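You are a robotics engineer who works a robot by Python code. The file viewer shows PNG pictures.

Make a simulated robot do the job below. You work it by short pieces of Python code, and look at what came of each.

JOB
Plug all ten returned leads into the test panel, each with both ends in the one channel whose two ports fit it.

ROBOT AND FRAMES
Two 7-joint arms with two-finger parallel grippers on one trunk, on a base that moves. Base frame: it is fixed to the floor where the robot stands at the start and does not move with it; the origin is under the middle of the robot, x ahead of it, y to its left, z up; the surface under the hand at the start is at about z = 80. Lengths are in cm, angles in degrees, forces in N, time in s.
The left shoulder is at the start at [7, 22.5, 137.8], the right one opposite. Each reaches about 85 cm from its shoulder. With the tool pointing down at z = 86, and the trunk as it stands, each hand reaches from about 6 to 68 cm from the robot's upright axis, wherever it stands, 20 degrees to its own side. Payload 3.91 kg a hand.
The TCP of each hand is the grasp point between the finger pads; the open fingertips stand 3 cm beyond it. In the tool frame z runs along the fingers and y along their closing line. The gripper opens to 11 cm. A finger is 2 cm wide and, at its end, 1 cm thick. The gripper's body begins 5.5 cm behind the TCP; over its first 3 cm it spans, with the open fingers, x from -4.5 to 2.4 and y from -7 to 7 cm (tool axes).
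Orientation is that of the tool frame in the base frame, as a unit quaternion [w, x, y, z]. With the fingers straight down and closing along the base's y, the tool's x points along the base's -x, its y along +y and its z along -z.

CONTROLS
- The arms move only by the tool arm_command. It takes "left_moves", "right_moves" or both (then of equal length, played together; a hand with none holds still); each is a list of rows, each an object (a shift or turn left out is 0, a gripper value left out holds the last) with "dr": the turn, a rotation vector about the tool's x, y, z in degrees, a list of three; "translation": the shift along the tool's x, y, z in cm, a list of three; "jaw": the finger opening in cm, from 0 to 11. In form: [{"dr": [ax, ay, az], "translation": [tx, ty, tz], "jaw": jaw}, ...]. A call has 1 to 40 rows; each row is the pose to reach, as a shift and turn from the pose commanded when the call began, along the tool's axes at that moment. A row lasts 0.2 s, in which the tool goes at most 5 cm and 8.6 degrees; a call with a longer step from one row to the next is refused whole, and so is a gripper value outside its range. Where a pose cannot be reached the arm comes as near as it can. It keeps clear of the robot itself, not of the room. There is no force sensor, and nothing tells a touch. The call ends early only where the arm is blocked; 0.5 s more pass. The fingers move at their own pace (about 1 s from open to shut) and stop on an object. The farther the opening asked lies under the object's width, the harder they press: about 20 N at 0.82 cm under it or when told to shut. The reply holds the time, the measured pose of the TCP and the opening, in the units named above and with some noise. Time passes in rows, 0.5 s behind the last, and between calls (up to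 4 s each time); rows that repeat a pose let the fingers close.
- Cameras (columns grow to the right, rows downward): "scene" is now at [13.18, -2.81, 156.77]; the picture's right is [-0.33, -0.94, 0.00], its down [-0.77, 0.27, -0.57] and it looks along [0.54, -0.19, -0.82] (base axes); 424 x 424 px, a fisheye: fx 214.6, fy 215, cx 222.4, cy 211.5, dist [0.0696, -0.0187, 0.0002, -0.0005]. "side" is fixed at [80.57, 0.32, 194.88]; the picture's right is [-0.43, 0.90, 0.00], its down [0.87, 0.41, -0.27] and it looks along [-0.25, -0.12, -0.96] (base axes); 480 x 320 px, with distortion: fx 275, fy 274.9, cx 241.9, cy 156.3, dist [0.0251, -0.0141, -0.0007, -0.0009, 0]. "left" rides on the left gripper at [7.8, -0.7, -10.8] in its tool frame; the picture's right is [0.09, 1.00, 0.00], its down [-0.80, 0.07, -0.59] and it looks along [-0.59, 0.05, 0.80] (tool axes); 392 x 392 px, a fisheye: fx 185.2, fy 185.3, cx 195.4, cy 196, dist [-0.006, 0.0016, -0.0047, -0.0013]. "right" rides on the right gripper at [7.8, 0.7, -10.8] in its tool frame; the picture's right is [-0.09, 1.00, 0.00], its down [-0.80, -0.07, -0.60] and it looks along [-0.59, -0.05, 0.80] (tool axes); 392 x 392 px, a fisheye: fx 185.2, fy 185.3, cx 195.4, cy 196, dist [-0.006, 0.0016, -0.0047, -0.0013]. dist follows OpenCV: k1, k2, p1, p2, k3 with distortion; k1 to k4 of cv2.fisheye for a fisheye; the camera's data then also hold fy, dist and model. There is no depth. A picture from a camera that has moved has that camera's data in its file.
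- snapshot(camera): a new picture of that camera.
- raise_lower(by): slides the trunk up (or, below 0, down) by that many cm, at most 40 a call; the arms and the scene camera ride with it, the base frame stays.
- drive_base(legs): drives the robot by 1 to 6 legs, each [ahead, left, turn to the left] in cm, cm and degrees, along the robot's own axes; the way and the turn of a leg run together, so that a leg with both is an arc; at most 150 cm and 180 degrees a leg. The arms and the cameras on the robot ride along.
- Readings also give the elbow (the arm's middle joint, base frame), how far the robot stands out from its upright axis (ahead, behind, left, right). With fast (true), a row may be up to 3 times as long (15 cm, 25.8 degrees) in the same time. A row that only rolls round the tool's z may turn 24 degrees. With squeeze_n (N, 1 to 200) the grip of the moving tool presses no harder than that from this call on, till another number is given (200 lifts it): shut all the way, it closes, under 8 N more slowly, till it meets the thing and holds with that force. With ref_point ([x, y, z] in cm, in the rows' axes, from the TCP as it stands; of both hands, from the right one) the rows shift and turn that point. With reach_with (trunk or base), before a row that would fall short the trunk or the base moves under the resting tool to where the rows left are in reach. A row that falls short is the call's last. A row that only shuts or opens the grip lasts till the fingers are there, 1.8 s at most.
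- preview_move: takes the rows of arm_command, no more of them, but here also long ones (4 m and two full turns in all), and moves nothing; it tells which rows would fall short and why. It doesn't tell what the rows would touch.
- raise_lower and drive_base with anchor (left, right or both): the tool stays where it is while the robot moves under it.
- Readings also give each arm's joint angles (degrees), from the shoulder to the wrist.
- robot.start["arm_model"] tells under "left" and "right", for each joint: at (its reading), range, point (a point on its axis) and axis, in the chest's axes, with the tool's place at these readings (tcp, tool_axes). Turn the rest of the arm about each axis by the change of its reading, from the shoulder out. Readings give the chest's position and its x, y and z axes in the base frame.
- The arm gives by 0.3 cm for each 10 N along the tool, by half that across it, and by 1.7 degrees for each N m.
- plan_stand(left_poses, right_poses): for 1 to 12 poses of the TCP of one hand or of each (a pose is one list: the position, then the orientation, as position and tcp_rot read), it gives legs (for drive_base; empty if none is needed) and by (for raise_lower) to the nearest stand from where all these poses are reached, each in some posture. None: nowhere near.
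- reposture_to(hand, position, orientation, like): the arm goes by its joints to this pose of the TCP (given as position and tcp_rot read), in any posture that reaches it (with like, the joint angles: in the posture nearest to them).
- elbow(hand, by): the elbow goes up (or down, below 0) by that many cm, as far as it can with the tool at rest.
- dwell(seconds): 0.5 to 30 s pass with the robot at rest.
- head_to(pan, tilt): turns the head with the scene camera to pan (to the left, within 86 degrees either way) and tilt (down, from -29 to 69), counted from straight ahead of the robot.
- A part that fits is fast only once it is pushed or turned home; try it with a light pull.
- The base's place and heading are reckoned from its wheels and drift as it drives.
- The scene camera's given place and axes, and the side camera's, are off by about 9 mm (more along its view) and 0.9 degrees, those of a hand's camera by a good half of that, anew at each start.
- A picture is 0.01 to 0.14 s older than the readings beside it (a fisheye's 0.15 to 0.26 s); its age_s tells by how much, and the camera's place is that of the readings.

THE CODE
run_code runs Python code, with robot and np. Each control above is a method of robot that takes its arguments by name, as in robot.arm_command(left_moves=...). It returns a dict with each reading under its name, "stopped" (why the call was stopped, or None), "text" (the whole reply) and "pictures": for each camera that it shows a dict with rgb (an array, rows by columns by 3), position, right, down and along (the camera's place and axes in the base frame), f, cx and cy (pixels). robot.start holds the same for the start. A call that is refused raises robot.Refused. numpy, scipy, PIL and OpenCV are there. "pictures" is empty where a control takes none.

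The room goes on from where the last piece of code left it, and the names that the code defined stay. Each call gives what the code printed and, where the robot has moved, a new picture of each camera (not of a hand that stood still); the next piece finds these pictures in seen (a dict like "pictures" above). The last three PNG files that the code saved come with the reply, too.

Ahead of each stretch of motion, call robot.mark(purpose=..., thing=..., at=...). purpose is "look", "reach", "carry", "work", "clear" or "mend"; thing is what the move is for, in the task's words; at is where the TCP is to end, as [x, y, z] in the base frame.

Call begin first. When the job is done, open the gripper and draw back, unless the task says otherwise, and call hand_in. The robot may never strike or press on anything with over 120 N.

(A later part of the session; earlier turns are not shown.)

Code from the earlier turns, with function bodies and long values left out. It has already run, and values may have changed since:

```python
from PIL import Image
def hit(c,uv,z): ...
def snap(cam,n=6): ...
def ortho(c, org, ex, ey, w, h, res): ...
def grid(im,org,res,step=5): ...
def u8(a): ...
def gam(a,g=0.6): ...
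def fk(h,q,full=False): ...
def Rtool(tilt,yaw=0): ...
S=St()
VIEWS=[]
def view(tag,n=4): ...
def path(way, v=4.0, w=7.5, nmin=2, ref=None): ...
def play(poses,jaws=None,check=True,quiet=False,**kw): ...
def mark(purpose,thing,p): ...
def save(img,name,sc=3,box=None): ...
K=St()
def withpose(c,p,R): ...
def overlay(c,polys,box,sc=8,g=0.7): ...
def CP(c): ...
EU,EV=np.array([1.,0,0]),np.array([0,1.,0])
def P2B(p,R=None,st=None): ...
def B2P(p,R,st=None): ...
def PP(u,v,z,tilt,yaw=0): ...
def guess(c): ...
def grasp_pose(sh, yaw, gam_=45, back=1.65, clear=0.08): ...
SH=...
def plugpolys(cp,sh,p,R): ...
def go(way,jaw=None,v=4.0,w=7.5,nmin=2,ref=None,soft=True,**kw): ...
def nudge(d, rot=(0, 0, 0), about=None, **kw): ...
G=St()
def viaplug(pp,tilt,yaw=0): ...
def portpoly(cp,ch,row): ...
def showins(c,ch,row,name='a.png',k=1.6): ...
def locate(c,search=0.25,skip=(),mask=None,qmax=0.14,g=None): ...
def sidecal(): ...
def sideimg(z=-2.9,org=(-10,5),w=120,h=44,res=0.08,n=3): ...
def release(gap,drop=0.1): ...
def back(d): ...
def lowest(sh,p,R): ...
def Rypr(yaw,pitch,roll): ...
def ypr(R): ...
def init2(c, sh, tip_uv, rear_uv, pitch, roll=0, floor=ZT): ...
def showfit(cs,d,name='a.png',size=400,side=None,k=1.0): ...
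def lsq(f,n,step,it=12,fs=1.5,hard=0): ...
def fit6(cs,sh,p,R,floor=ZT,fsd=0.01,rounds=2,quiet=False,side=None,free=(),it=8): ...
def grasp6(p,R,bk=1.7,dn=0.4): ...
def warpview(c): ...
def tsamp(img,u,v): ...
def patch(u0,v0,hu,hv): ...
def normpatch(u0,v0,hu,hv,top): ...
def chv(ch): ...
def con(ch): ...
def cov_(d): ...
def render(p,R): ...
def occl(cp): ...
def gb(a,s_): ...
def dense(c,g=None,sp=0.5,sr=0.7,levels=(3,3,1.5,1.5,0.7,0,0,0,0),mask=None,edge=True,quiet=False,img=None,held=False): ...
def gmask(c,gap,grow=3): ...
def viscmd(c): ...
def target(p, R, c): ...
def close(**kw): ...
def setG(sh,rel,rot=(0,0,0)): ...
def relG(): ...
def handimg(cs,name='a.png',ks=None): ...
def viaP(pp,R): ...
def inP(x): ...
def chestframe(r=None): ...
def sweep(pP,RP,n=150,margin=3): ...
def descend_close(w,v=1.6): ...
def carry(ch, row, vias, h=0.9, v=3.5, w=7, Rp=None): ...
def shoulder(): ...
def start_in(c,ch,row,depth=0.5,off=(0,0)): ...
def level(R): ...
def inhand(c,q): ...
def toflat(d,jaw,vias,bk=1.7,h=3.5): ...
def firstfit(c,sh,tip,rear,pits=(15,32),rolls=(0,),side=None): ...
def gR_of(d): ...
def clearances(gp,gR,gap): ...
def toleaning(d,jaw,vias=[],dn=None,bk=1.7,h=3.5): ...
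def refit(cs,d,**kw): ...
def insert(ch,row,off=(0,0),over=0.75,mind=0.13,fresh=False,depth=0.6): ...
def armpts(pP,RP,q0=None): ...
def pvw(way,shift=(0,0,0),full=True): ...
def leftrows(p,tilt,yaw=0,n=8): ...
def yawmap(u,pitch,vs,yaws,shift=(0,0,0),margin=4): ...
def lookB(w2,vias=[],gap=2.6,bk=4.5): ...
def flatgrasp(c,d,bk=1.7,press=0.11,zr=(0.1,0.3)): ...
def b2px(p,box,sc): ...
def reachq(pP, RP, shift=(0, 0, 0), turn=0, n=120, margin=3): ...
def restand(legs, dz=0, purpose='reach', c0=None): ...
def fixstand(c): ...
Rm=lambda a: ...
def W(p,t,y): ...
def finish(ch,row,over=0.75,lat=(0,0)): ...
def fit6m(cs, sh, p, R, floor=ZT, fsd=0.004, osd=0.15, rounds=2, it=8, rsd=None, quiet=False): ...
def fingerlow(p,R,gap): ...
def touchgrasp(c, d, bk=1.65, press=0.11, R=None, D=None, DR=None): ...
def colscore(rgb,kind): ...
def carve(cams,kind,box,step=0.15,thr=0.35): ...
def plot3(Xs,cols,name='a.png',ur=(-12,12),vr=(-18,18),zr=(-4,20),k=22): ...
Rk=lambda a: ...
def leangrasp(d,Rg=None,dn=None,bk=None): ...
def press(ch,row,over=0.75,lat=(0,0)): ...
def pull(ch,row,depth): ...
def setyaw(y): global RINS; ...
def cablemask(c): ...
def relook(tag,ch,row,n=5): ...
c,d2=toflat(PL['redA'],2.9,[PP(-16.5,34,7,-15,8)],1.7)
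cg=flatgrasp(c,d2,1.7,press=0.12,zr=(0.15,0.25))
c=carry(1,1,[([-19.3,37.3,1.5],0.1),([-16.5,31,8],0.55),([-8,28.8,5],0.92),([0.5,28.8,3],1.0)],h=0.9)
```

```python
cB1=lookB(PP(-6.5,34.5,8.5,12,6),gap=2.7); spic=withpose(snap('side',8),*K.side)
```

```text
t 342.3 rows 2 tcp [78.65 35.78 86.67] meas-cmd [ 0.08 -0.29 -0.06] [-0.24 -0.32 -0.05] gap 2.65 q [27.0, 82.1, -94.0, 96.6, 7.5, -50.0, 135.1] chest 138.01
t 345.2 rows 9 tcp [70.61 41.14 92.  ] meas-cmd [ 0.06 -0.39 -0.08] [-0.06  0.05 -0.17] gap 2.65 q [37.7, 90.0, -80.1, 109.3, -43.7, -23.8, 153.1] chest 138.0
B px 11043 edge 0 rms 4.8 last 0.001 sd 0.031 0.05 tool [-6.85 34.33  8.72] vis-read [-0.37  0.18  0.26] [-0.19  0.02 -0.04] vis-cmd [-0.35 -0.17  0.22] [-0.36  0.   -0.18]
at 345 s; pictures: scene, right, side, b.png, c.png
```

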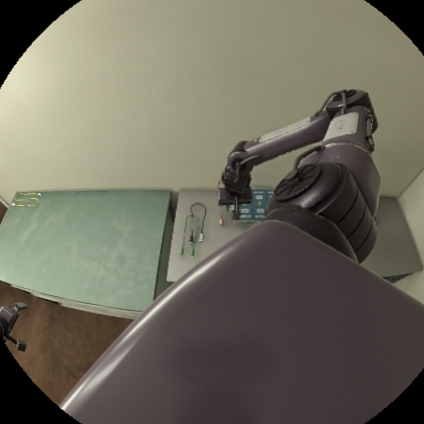

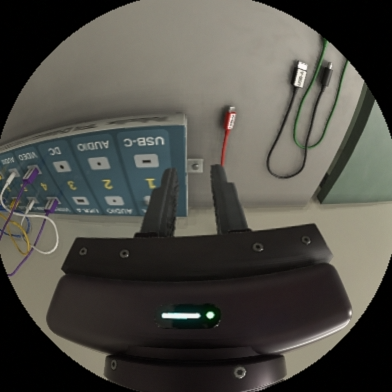

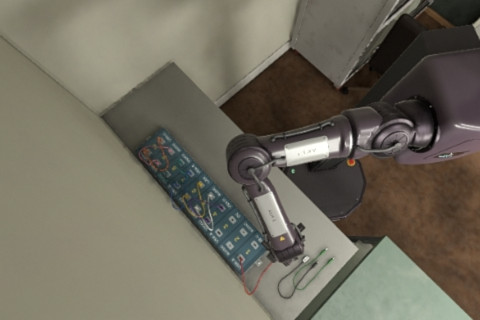

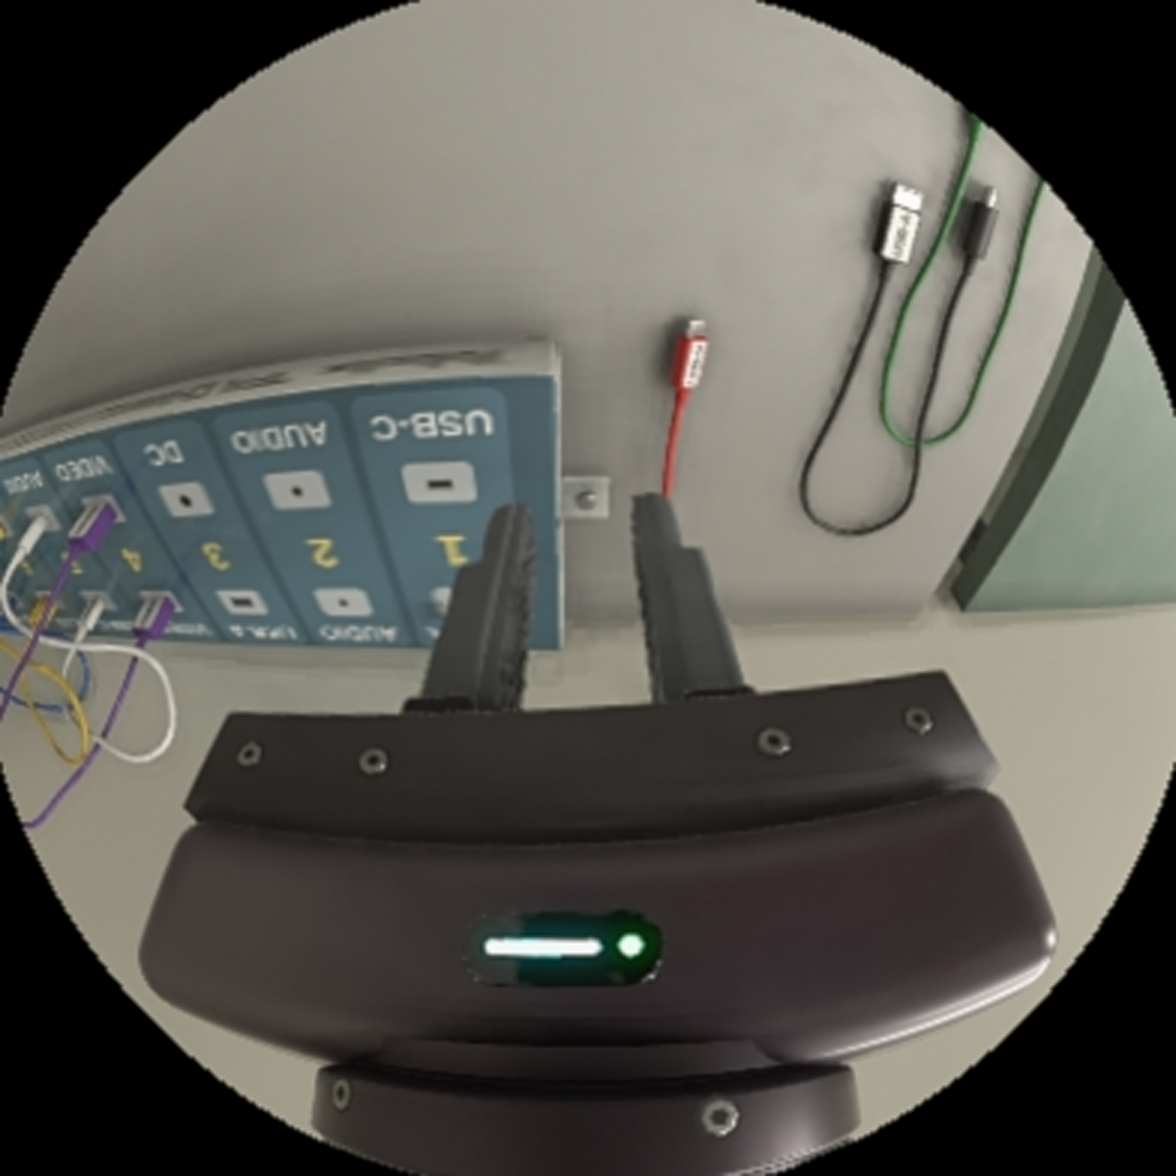

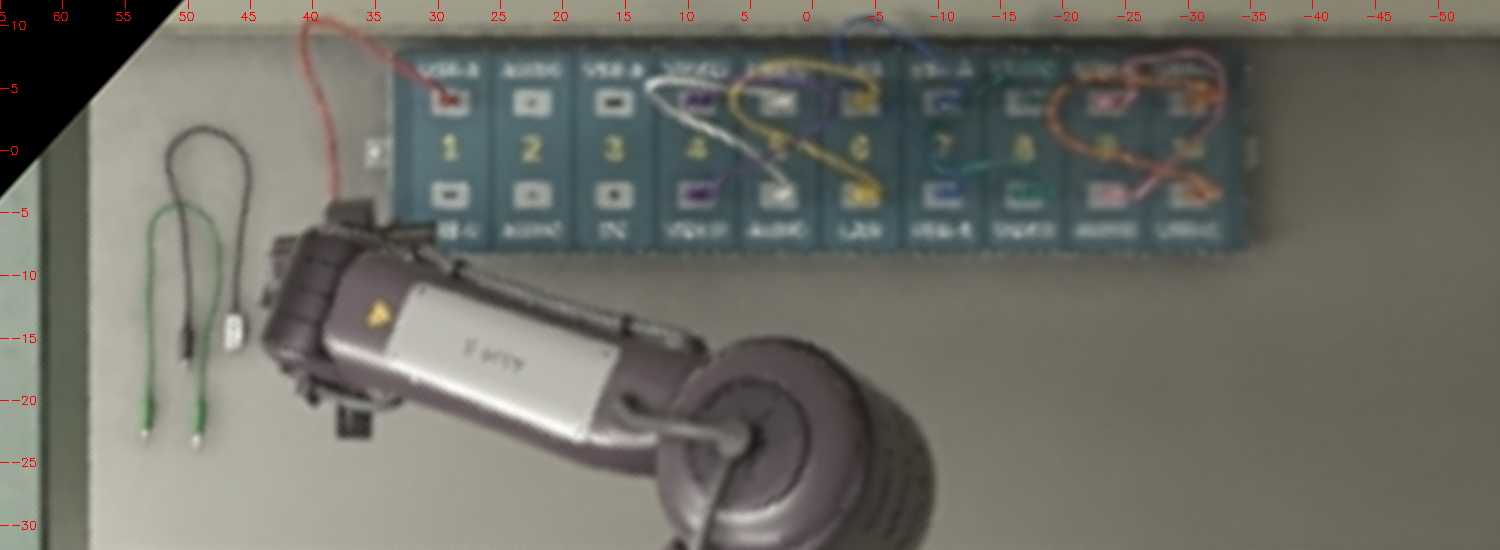

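```python
d=firstfit(cB1,SH['USBC'],(695/3,320/3),(688/3,390/3),pits=(15,28),rolls=(20,40,55)); showfit([cB1],d,size=600)
R=gR_of(d); gp,gR=grasp6(d['p'],R,1.65,0.35); clearances(gp,gR,2.2)
print((np.array([[x,y,z] for x in(-4.5,2.4) for y in(-7,7) for z in(-5.5,-8.5)])@gR.T+gp).round(1))
print(pvw([P2B(gp+3.5*R[:,2],gR),P2B(gp,gR)]),reachq(gp,gR))
```

```text
shoulder [-8.666 38.82  -2.831] ypr [-5.9  0.6 32.6] lowest -0.002 rms 0.830 sd [0.01 0.01 0.01 0.67 0.53 0.54] 1 {}
shoulder [-8.606 38.888 -2.876] ypr [-7.9  4.5 25.7] lowest -0.001 rms 0.852 sd [0.01 0.01 0.01 0.81 0.59 0.53] 1 {}
shoulder [-8.614 38.669 -2.72 ] ypr [-13.4  33.6  58.9] lowest -0.002 rms 1.222 sd [0.01 0.01 0.01 0.53 0.29 0.93] 1 {}
shoulder [-8.66  38.838 -2.841] ypr [-6.1  0.8 30.9] lowest -0.001 rms 0.820 sd [0.01 0.01 0.01 0.7  0.55 0.54] 1 {}
shoulder [-8.635 38.842 -2.84 ] ypr [-6.6  1.4 31.1] lowest -0.002 rms 0.833 sd [0.01 0.01 0.01 0.63 0.46 0.48] 1 {}
shoulder [-8.621 38.67  -2.776] ypr [-9.4 22.7 62.2] lowest -0.001 rms 1.204 sd [0.01 0.01 0.01 0.54 0.27 1.05] 1 {}
fingers over bench -0.78 body lowest -3.5 over panel -3.5 wrist [ 8. 45. 11.]
[[ 0.8 33.4  3.7]
 [ 3.  34.2  5.6]
 [ 2.3 45.3 -3.5]
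 [ 4.5 46.1 -1.6]
 [-3.9 36.5  7.8]
 [-1.7 37.3  9.7]
 [-2.3 48.3  0.6]
 [-0.1 49.2  2.4]]
right hand would fall short: row 9, 10, 11, 12 (row 9: joint 3 at its end (1 is at the shoulder); short by 0.7 cm and 5.0 degrees; the last pose is in reach with the trun None
at 345 s; pictures: scene, side, a.png
```

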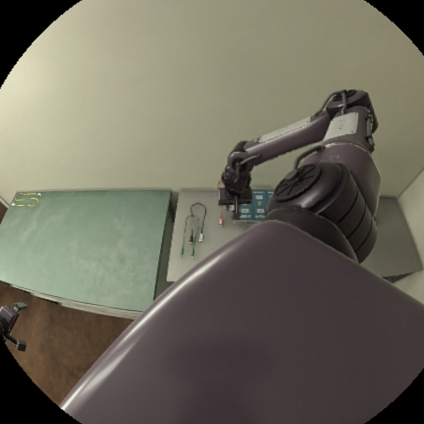

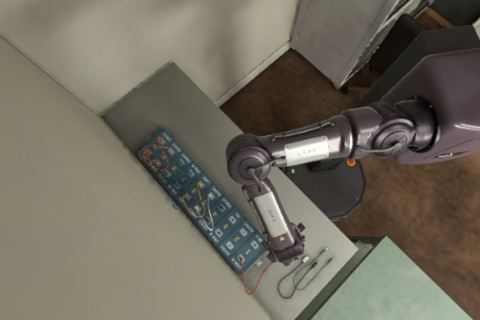

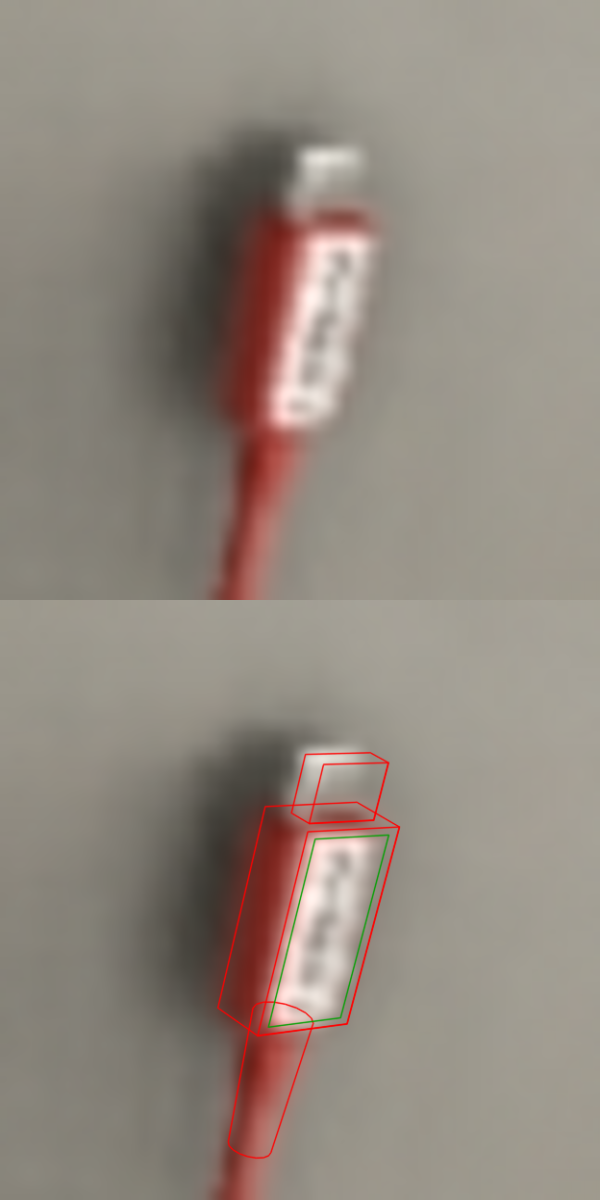

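```python
cI=[v for v in VIEWS if v['tag']=='pull'][-1]; cH=[v for v in VIEWS if v['tag']=='preins'][-1]
cams=[(CP(v),gmask(v,v['gap'],1)) for v in (cI,cB1)]+[(spic,np.zeros((320,480),bool))]
Xv,sc_=carve(cams,'red',[(-10,9.5),(35,42),(-3.4,9)],0.1); top=np.argsort(-sc_)[:2500]; Xr=Xv[top]
for u in np.arange(-9,9,1.0):
    m=abs(Xr[:,0]-u)<0.5
    if m.sum()>3: print(u,Xr[m][:,1:].mean(0).round(2),Xr[m][:,1:].std(0).round(2),m.sum())
c2=dict(cI); c2['rgb']=cI['rgb']*1.3
Image.fromarray(overlay(c2,plugpolys(CP(cI),d['sh'],d['p'],d['R']),(290,30,370,130),9,0.85)).save('a.png')
```

```text
-7.0 [38.41 -2.21] [0.07 0.14] 9
-6.0 [38.9  -3.05] [0.   0.11] 4
-5.0 [38.48 -2.56] [0.28 0.33] 345
-4.0 [38.38 -2.4 ] [0.31 0.38] 692
-3.0 [38.35 -2.29] [0.33 0.4 ] 838
-2.0 [38.47 -2.35] [0.3  0.36] 565
-1.0 [38.92 -2.79] [0.11 0.15] 47
at 345 s; pictures: a.png
```

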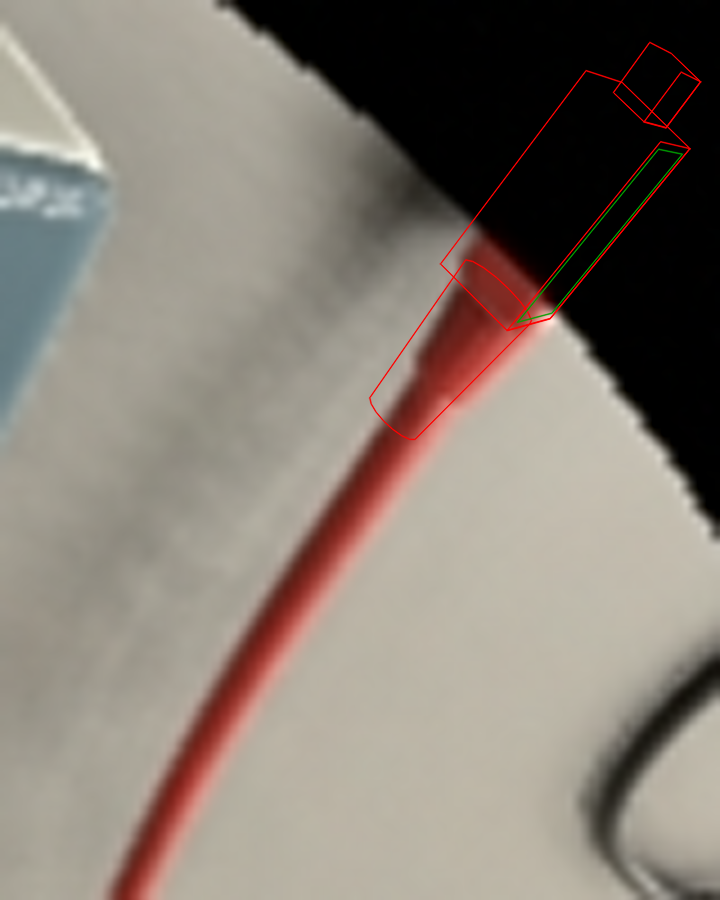

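```python
p0=np.array([-8.65,38.8]); gp,gR=grasp_pose(p0,-6,72,1.95,0.12); clearances(gp,gR,2.6); D_=np.array([-0.3,-0.2,0.22])
w1=P2B(gp+[0,0,2.5]-D_,gR); w2=P2B(gp-D_,gR); w3=P2B(gp-D_+[-6.2,0.5,0.1],gR)
print(pvw([w1,w2,w3]))
mark('reach',S.thing,w2[0])
ps=path([w1,w2],3.0); play(ps+[ps[-1]],[2.6]*len(ps)+[0])
c=view('grip',4); dense(c,guess(c),sr=0.4); save(gam(c['rgb'][120:250,140:250],0.8),'b.png',7)
```

```text
fingers over bench 0.12 body lowest 3.7 over panel 3.7 wrist [-1. 38. 18.]
every row is in reach
t 348.1 rows 9 tcp [70.64 45.5  83.23] meas-cmd [-0.01 -0.33 -0.02] [-0.39 -0.27  0.08] gap 1.25 q [45.1, 64.5, -85.7, 67.2, -57.2, 12.5, 152.4] chest 137.9
grip px 6372 edge 0 rms 4.3 last 0.001 sd 0.05 0.1 tool [-6.72 38.46 -0.18] vis-read [-0.29  0.    0.22] [-0.12  0.16 -0.01] vis-cmd [-0.29 -0.34  0.16] [-0.53 -0.12  0.08]
at 348 s; pictures: scene, right, side, b.png
```

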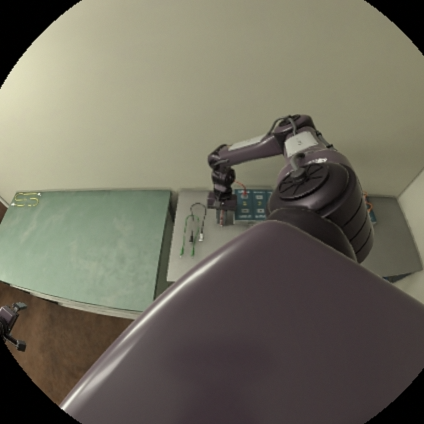

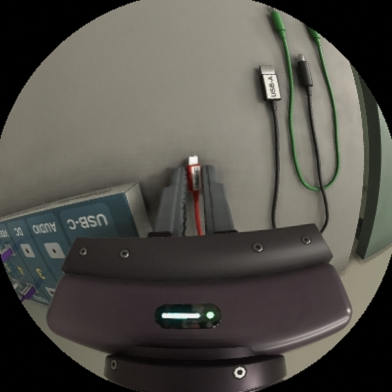

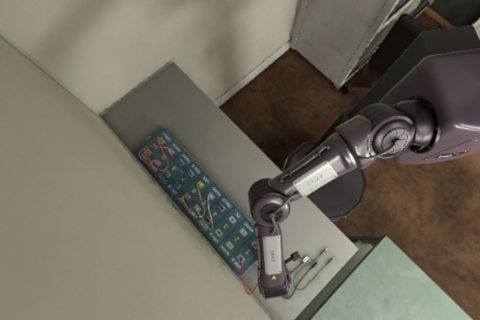

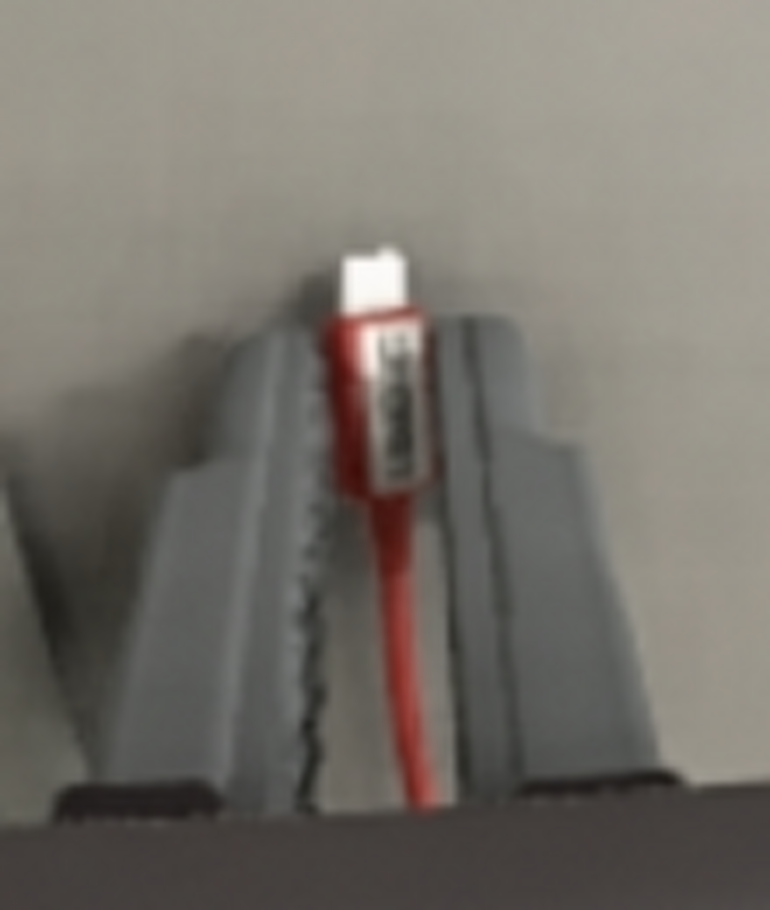

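```python
w3=nudge([-6.2,0.5,0.1]); mark('mend',S.thing,w3[0])
ps=path([w3],2.0); play(ps+[ps[-1]],[0]*len(ps)+[2.6])
gp,gR=grasp_pose((-14.85,39.2),-6,50,1.8,0.0); mark('reach',S.thing,P2B(gp))
go([nudge([0.3,0,1.6]),P2B(gp+[0.2,0,3.5]-D_,gR)]); c=view('prepick',6); dense(c,guess(c),sr=0.5)
rs=[fit6([c],SH['USBC'],np.array([-14.85,39.2,-3.1+0.009*abs(ro)]),Rypr(-6,2,ro),fsd=0.004,rounds=3) for ro in (0,15,30)]
d=min(rs,key=lambda a:a['rms']); showfit([c],d,size=600)
```

```text
t 349.8 rows 6 tcp [64.49 46.08 83.23] meas-cmd [ 0.03 -0.29 -0.12] [ 0.06 -0.21  0.01] gap 2.63 q [40.0, 68.8, -83.7, 82.6, -52.6, 5.7, 160.9] chest 137.9
t 351.4 rows 6 tcp [65.76 45.86 86.36] meas-cmd [ 0.07 -0.29 -0.05] [-0.13 -0.12 -0.25] gap 2.63 q [47.0, 58.9, -86.2, 56.0, -73.4, 33.5, 141.8] chest 137.9
prepick px 2889 edge 12 rms 4.4 last 0.004 sd 0.044 0.08 tool [-11.58  38.79   2.97] vis-read [-0.24 -0.    0.2 ] [0.   0.09 0.11] vis-cmd [-0.17 -0.3   0.14] [-0.24 -0.07 -0.06]
shoulder [-14.21   39.336  -3.065] ypr [-9.6 16.1 -4.8] lowest 0.000 rms 0.064 sd [ 0.1   0.08  0.11 11.56  8.42  2.66] 1 {}
shoulder [-14.592  39.376  -2.573] ypr [ -9.7 -13.    5.4] lowest 0.000 rms 0.068 sd [0.07 0.06 0.31 7.77 8.69 2.43] 1 {}
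shoulder [-14.188  39.526  -2.515] ypr [-15.  -11.7  16.9] lowest 0.000 rms 0.066 sd [ 0.1   0.12  0.45 17.98 12.14  5.05] 1 {}
at 352 s; pictures: scene, right, side, a.png
```

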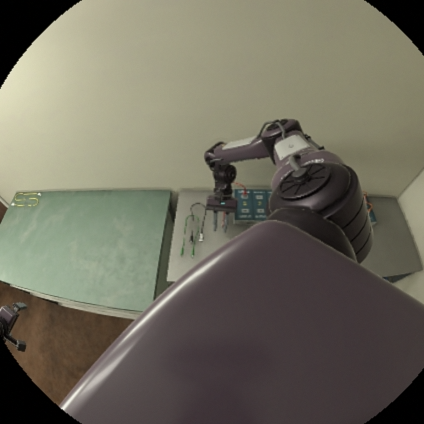

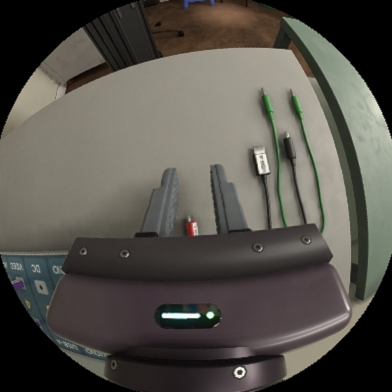

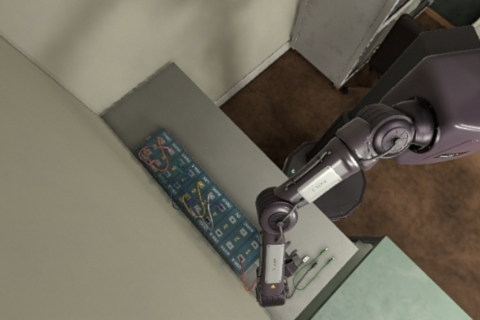

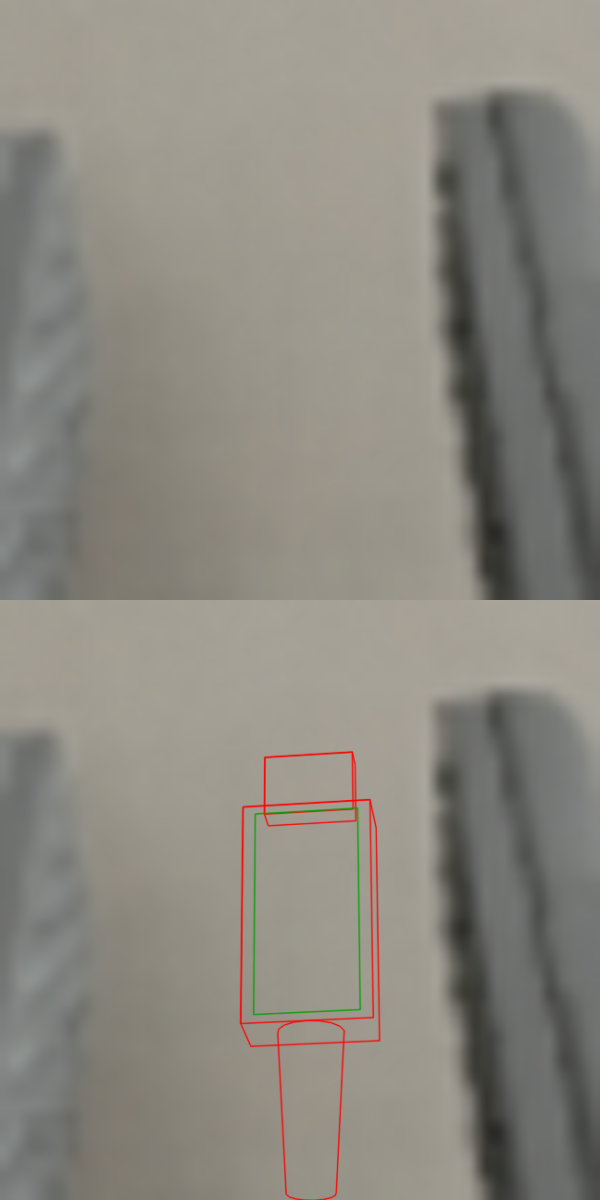

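```python
c=view('prepick',10); dense(c,guess(c),sr=0.5); cQ=c
p=hit(CP(c),(191.5,221.5),-2.85); print(p)
rs=[fit6([c],SH['USBC'],np.array([p[0],p[1],-3.1+0.009*abs(ro)]),Rypr(-6,3,ro),fsd=0.004,rounds=3,psd=3) for ro in (15,30,45)]
d=min(rs,key=lambda a:a['rms']); showfit([c],d,size=600)
q=S.r['right_joint angles']; cp_,cR=chestframe(); pts=np.array([inP(cp_+cR@x) for x in fk('right',np.array(q),True)[2]]); print(pts.round(1))
sp=withpose(snap('side',10),*K.side); o=[-2,38,17.5]
Image.fromarray(grid(gam(ortho(sp,o,-EV,-EU,30,30,0.04),0.7),o,0.04,2)).save('b.png')
```

```text
prepick px 2883 edge 12 rms 4.4 last 0.004 sd 0.044 0.08 tool [-11.57  38.8    2.97] vis-read [-0.23  0.    0.2 ] [-0.01  0.11  0.11] vis-cmd [-0.17 -0.29  0.15] [-0.26 -0.05 -0.06]
[-9.62307653 37.80254835 -2.85      ]
shoulder [-9.676 37.953 -2.635] ypr [-0.2 -3.7 45. ] lowest 0.000 rms 0.584 sd [0.01 0.01 0.05 1.07 1.1  0.89] 1 {}
shoulder [-9.672 37.952 -2.655] ypr [ 0.1 -3.1 45.3] lowest 0.000 rms 0.590 sd [0.01 0.01 0.05 0.97 1.1  0.89] 1 {}
shoulder [-9.667 37.952 -2.676] ypr [ 0.  -2.5 45.3] lowest 0.000 rms 0.603 sd [0.01 0.01 0.05 0.96 1.07 0.93] 1 {}
[[-45.9  30.6  54.3]
 [-40.1  26.7  54.3]
 [-31.8  25.2  51.2]
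 [-12.6  23.5  42.7]
 [  2.4  39.7  24.5]
 [  0.6  37.3  17.6]
 [ -2.8  37.7  13.4]]
at 352 s; pictures: a.png, b.png
```

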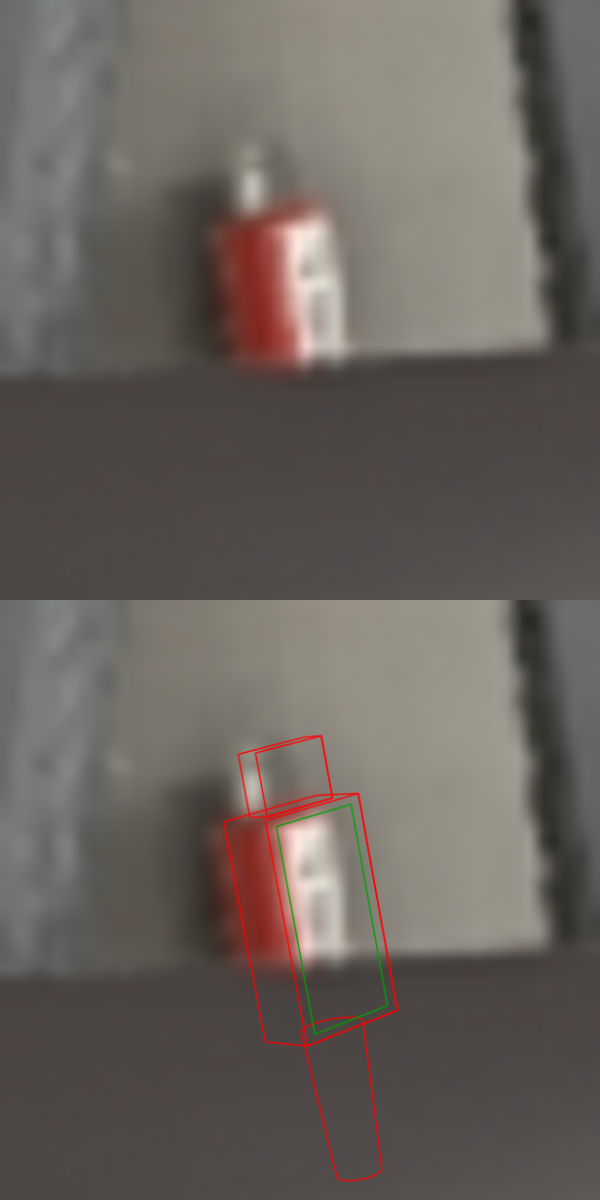

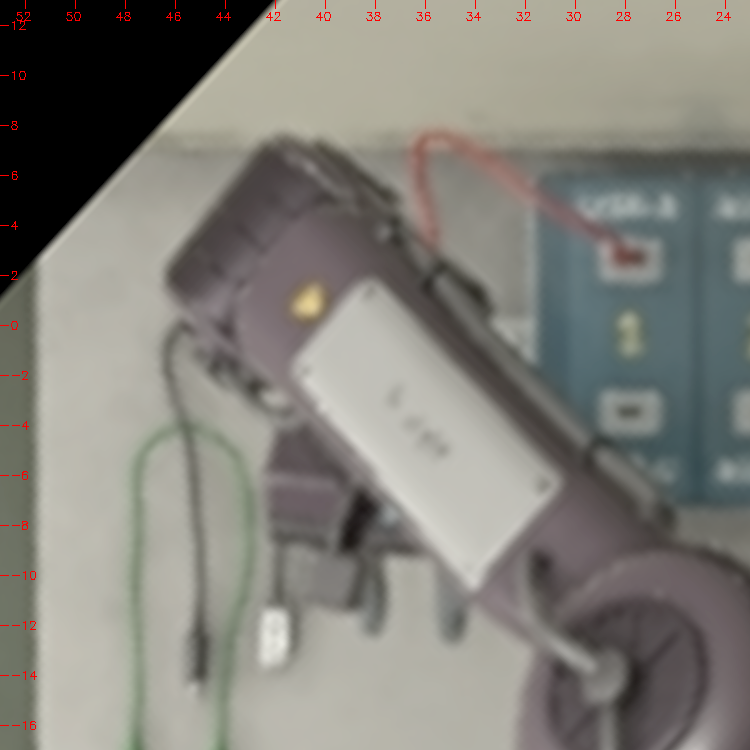

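```python
gp,gR=grasp_pose((-9.67,37.95),-2,72,1.9,0.1); D_=np.array([-0.25,-0.32,0.16])
w1=P2B(gp+[0,0,2.4]-D_,gR); w2=P2B(gp-D_,gR)
Gp=gR.T@(np.array([-9.67,37.95,-2.78])-gp); G.p=Gp
wy=[viaP([-12,37,1.0],Rtool(-14,2)),viaP([-19,29,2.5],Rtool(-7,16)),viaP([-21.5,21.5,-1.0],Rtool(-5,25)),viaP([-21,21,-2.6],Rtool(-5,25))]
print(pvw([w1,w2]+wy))
mark('mend',S.thing,w2[0])
ps=path([w1,w2],3.0); play(ps+[ps[-1]],[2.6]*len(ps)+[0])
c=view('grip',4); dense(c,guess(c),sr=0.4); save(gam(c['rgb'][120:250,140:250],0.8),'b.png',7)
```

```text
every row is in reach
t 353.9 rows 7 tcp [69.51 44.81 83.23] meas-cmd [-0.03 -0.43 -0.06] [-0.05 -0.01 -0.06] gap 0.6 q [44.4, 65.2, -86.2, 69.5, -56.9, 11.5, 149.8] chest 138.18
grip px 6187 edge 0 rms 4.0 last 0.003 sd 0.053 0.09 tool [-7.86 37.9  -0.14] vis-read [-0.37  0.11  0.25] [-0.14  0.2   0.08] vis-cmd [-0.31 -0.31  0.16] [-0.23  0.11  0.01]
at 354 s; pictures: scene, right, side, b.png
```

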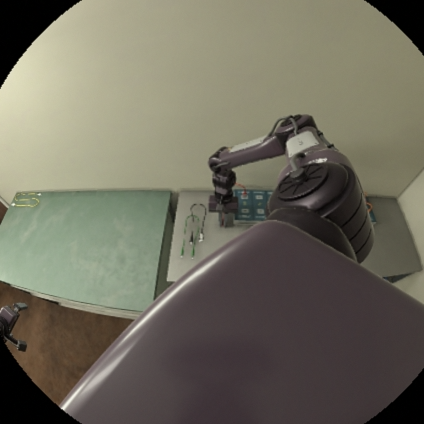

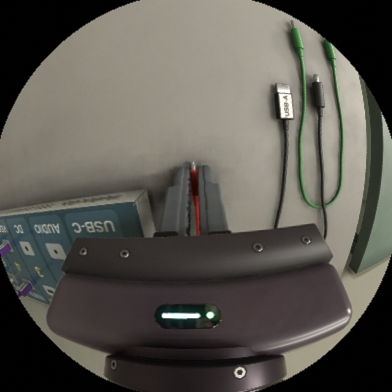

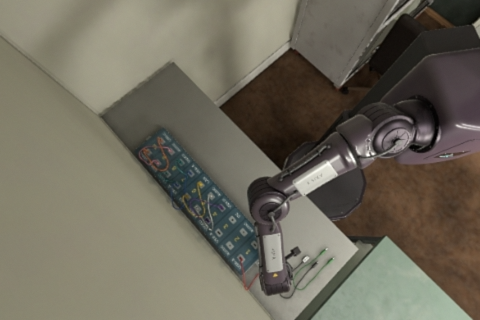

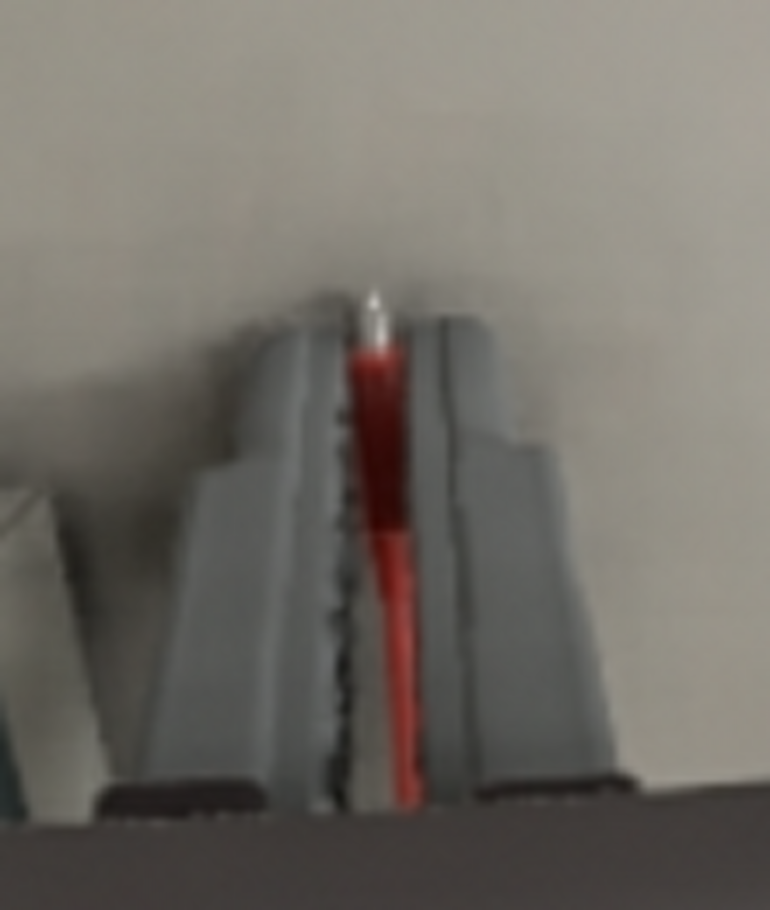

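```python
import inspect
tp,tR=B2P(S.p,S.R); print(tp,tR, shoulder())
for p,R in wy:
    tp,tR=B2P(p,R); print(tp.round(2),(tp+tR@G.p).round(2),'tip',(tp+tR@np.array([0,0,3.0])).round(2),(tp+tR@np.array([1,0,3.0])).round(2),(tp+tR@np.array([-1,0,3.0])).round(2))
```

```text
[-7.54514834 38.20452874 -0.29781346] [[-0.95047716  0.0348995  -0.30882875]
 [ 0.03319139  0.99939083  0.01078454]
 [ 0.30901699 -0.         -0.95105652]] [-9.42 38.27 -2.94]
[-10.31  37.06   3.77] [-12.  37.   1.] tip [-11.04  37.03   0.86] [-12.01  37.     1.1 ] [-10.07  37.07   0.61]
[-17.71  29.37   5.45] [-19.   29.    2.5] tip [-18.07  29.27   2.47] [-19.02  28.99   2.6 ] [-17.11  29.54   2.35]
[-20.38  22.02   2.  ] [-21.5  21.5  -1. ] tip [-20.62  21.91  -0.99] [-21.52  21.49  -0.9 ] [-19.72  22.33  -1.08]
[-19.88  21.52   0.4 ] [-21.   21.   -2.6] tip [-20.12  21.41  -2.59] [-21.02  20.99  -2.5 ] [-19.22  21.83  -2.68]
at 354 s; pictures: none, as the robot has not moved
```

```python
im=sideimg(org=(12,62),w=70,h=46,res=0.06)
Image.fromarray(u8(np.asarray(im))).save('a.png')
c=view('redhold'); save(c['rgb'],'b.png',2)
```

```text
at 354 s; pictures: a.png, b.png
```

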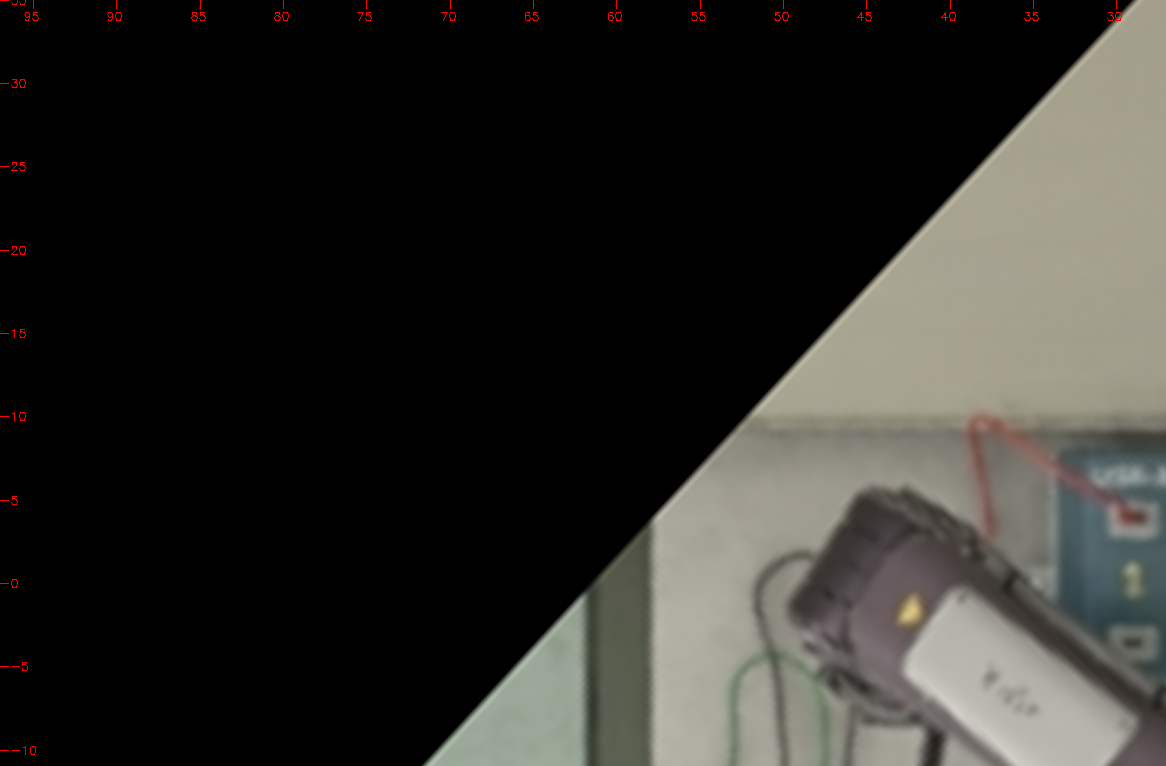

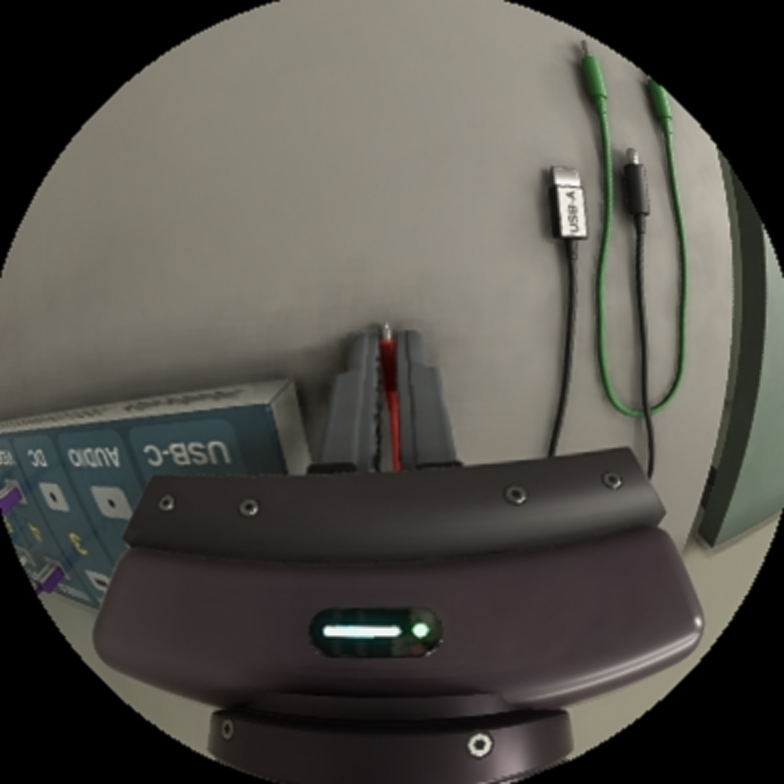

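```python
mark('mend',S.thing,wy[-1][0])
go(wy,ref=G.p,v=2.5)
c=view('redlay'); save(c['rgb'],'b.png',2)
im=sideimg(org=(-10,25),w=70,h=46,res=0.06)
Image.fromarray(u8(np.asarray(im))).save('a.png')
```

```text
t 357.9 rows 14 tcp [57.03 28.17 83.87] meas-cmd [-0.05 -0.47 -0.11] [ 0.19 -0.12 -0.24] gap 0.59 q [24.9, 90.5, -98.0, 109.0, -21.7, -14.9, 128.1] chest 138.18
at 358 s; pictures: scene, right, side, b.png, a.png
```

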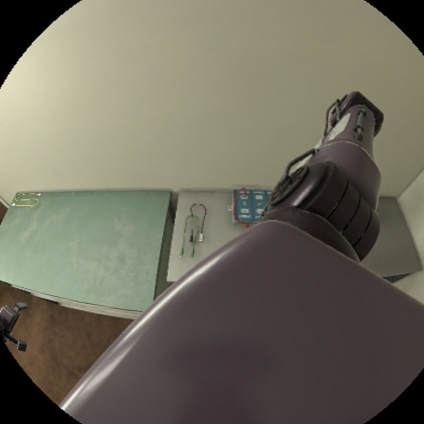

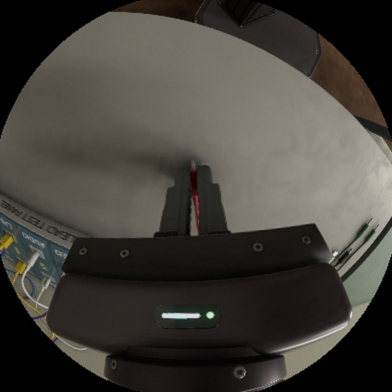

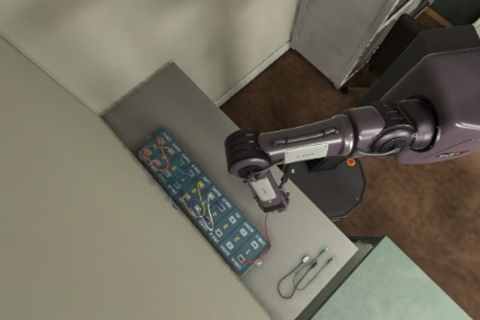

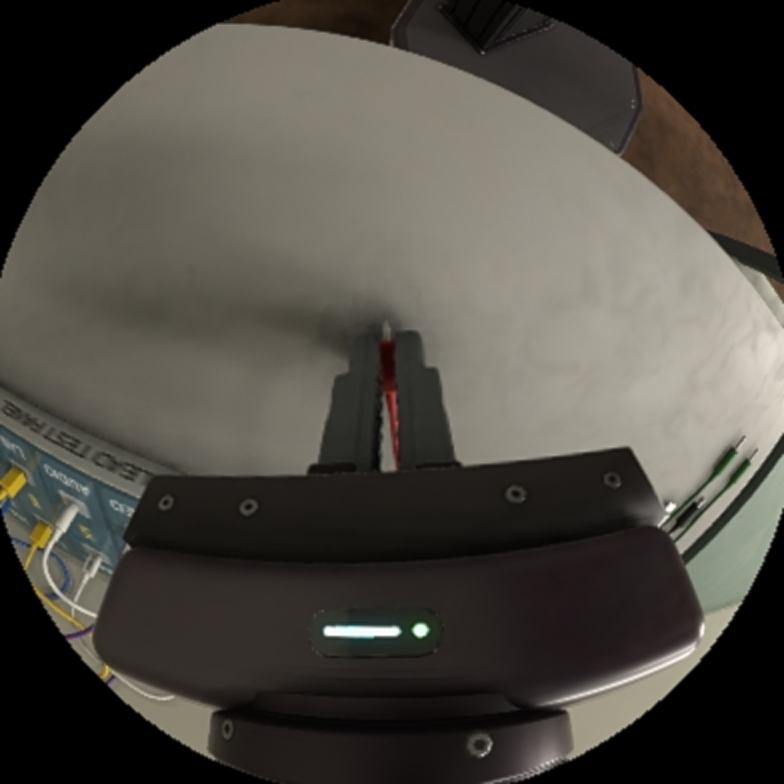

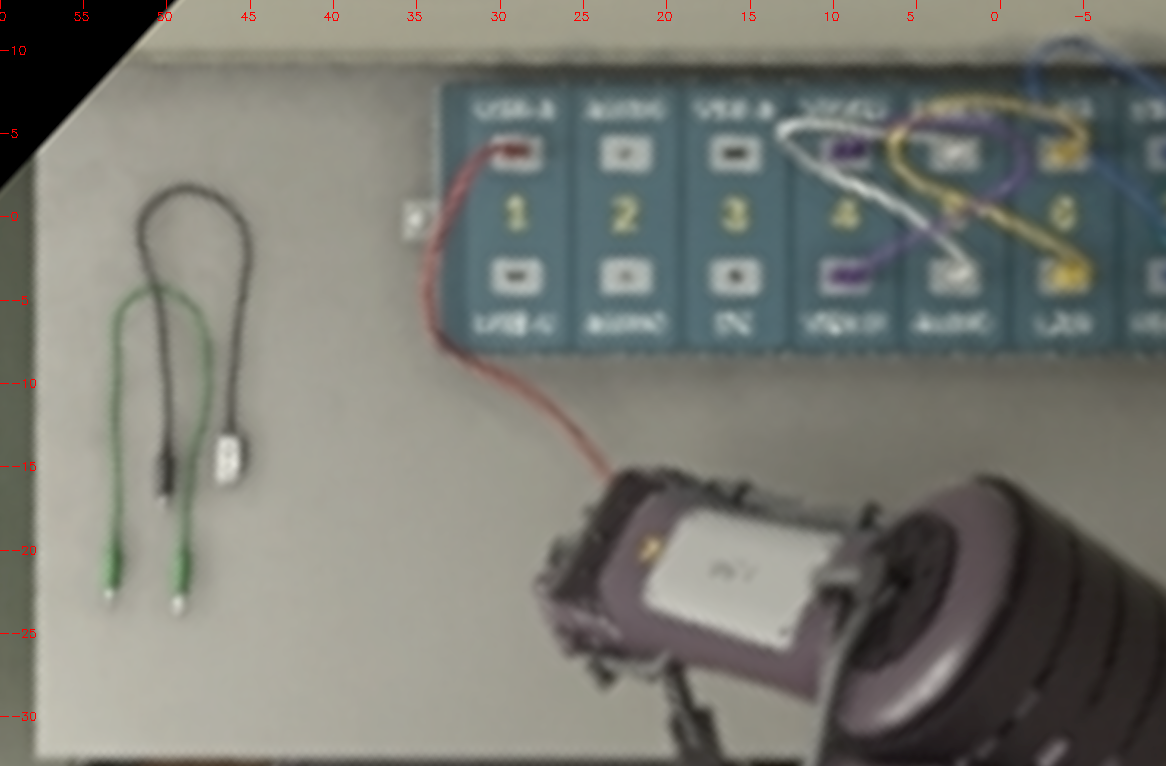

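```python
w=(S.p.copy(),S.R.copy())
mark('mend',S.thing,w[0])
play([w,w],[2.8,2.8],check=False)
c=view('redrel'); save(c['rgb'],'b.png',2)
im=sideimg(org=(-10,25),w=70,h=46,res=0.06)
Image.fromarray(u8(np.asarray(im))).save('a.png')
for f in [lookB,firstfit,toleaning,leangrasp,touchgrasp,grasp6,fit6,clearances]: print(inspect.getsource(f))
```

```text
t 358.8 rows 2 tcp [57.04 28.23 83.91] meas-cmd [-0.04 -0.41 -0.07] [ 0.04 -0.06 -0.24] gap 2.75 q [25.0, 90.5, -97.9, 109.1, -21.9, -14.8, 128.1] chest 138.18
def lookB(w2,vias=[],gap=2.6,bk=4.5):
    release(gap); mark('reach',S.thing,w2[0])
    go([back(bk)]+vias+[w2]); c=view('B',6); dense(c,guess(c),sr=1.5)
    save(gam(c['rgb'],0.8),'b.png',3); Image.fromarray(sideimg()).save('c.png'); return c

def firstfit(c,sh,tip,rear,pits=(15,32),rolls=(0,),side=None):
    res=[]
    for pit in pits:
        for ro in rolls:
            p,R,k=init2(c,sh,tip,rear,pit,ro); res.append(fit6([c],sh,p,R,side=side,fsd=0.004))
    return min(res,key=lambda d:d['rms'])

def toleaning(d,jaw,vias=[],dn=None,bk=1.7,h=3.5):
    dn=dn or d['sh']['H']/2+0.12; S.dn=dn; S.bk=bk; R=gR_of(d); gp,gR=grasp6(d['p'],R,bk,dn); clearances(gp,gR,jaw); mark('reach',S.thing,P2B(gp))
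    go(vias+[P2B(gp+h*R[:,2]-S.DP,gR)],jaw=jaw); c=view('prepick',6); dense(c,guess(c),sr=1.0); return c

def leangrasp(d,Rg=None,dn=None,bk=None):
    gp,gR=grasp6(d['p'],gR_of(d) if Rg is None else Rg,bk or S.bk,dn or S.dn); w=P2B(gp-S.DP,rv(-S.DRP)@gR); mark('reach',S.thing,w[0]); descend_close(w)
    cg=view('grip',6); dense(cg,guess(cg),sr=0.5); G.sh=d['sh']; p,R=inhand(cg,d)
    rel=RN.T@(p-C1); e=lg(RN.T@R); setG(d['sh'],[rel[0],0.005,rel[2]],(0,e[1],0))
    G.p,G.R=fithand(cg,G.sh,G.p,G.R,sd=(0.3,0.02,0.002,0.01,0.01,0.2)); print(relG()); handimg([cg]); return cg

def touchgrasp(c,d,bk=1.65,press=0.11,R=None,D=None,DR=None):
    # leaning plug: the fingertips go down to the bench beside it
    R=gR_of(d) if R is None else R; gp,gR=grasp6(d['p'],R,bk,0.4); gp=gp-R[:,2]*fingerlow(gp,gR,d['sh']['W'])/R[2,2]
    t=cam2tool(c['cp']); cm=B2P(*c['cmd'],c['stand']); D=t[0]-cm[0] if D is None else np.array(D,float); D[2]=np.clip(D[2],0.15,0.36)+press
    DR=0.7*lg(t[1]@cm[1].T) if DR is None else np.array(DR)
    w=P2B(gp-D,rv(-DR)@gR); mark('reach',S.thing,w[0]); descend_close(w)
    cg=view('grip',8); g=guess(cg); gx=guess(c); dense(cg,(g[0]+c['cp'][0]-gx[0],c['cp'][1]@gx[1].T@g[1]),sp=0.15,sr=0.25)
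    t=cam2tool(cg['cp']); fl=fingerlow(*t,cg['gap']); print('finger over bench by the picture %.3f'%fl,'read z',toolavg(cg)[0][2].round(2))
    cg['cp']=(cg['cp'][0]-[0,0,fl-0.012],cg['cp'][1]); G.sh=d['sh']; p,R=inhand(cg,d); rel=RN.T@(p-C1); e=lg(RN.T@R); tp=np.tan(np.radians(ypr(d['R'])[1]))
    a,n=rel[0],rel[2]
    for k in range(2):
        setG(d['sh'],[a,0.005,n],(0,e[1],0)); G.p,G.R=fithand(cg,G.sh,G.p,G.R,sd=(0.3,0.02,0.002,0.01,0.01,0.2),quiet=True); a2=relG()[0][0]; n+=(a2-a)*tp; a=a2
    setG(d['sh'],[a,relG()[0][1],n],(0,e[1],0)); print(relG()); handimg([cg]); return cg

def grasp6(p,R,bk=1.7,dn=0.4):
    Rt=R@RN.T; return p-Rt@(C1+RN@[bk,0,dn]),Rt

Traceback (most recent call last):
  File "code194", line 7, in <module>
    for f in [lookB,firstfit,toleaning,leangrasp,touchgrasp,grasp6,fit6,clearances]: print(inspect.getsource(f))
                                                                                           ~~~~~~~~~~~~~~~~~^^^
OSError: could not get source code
at 359 s; pictures: scene, right, side, b.png, a.png
```

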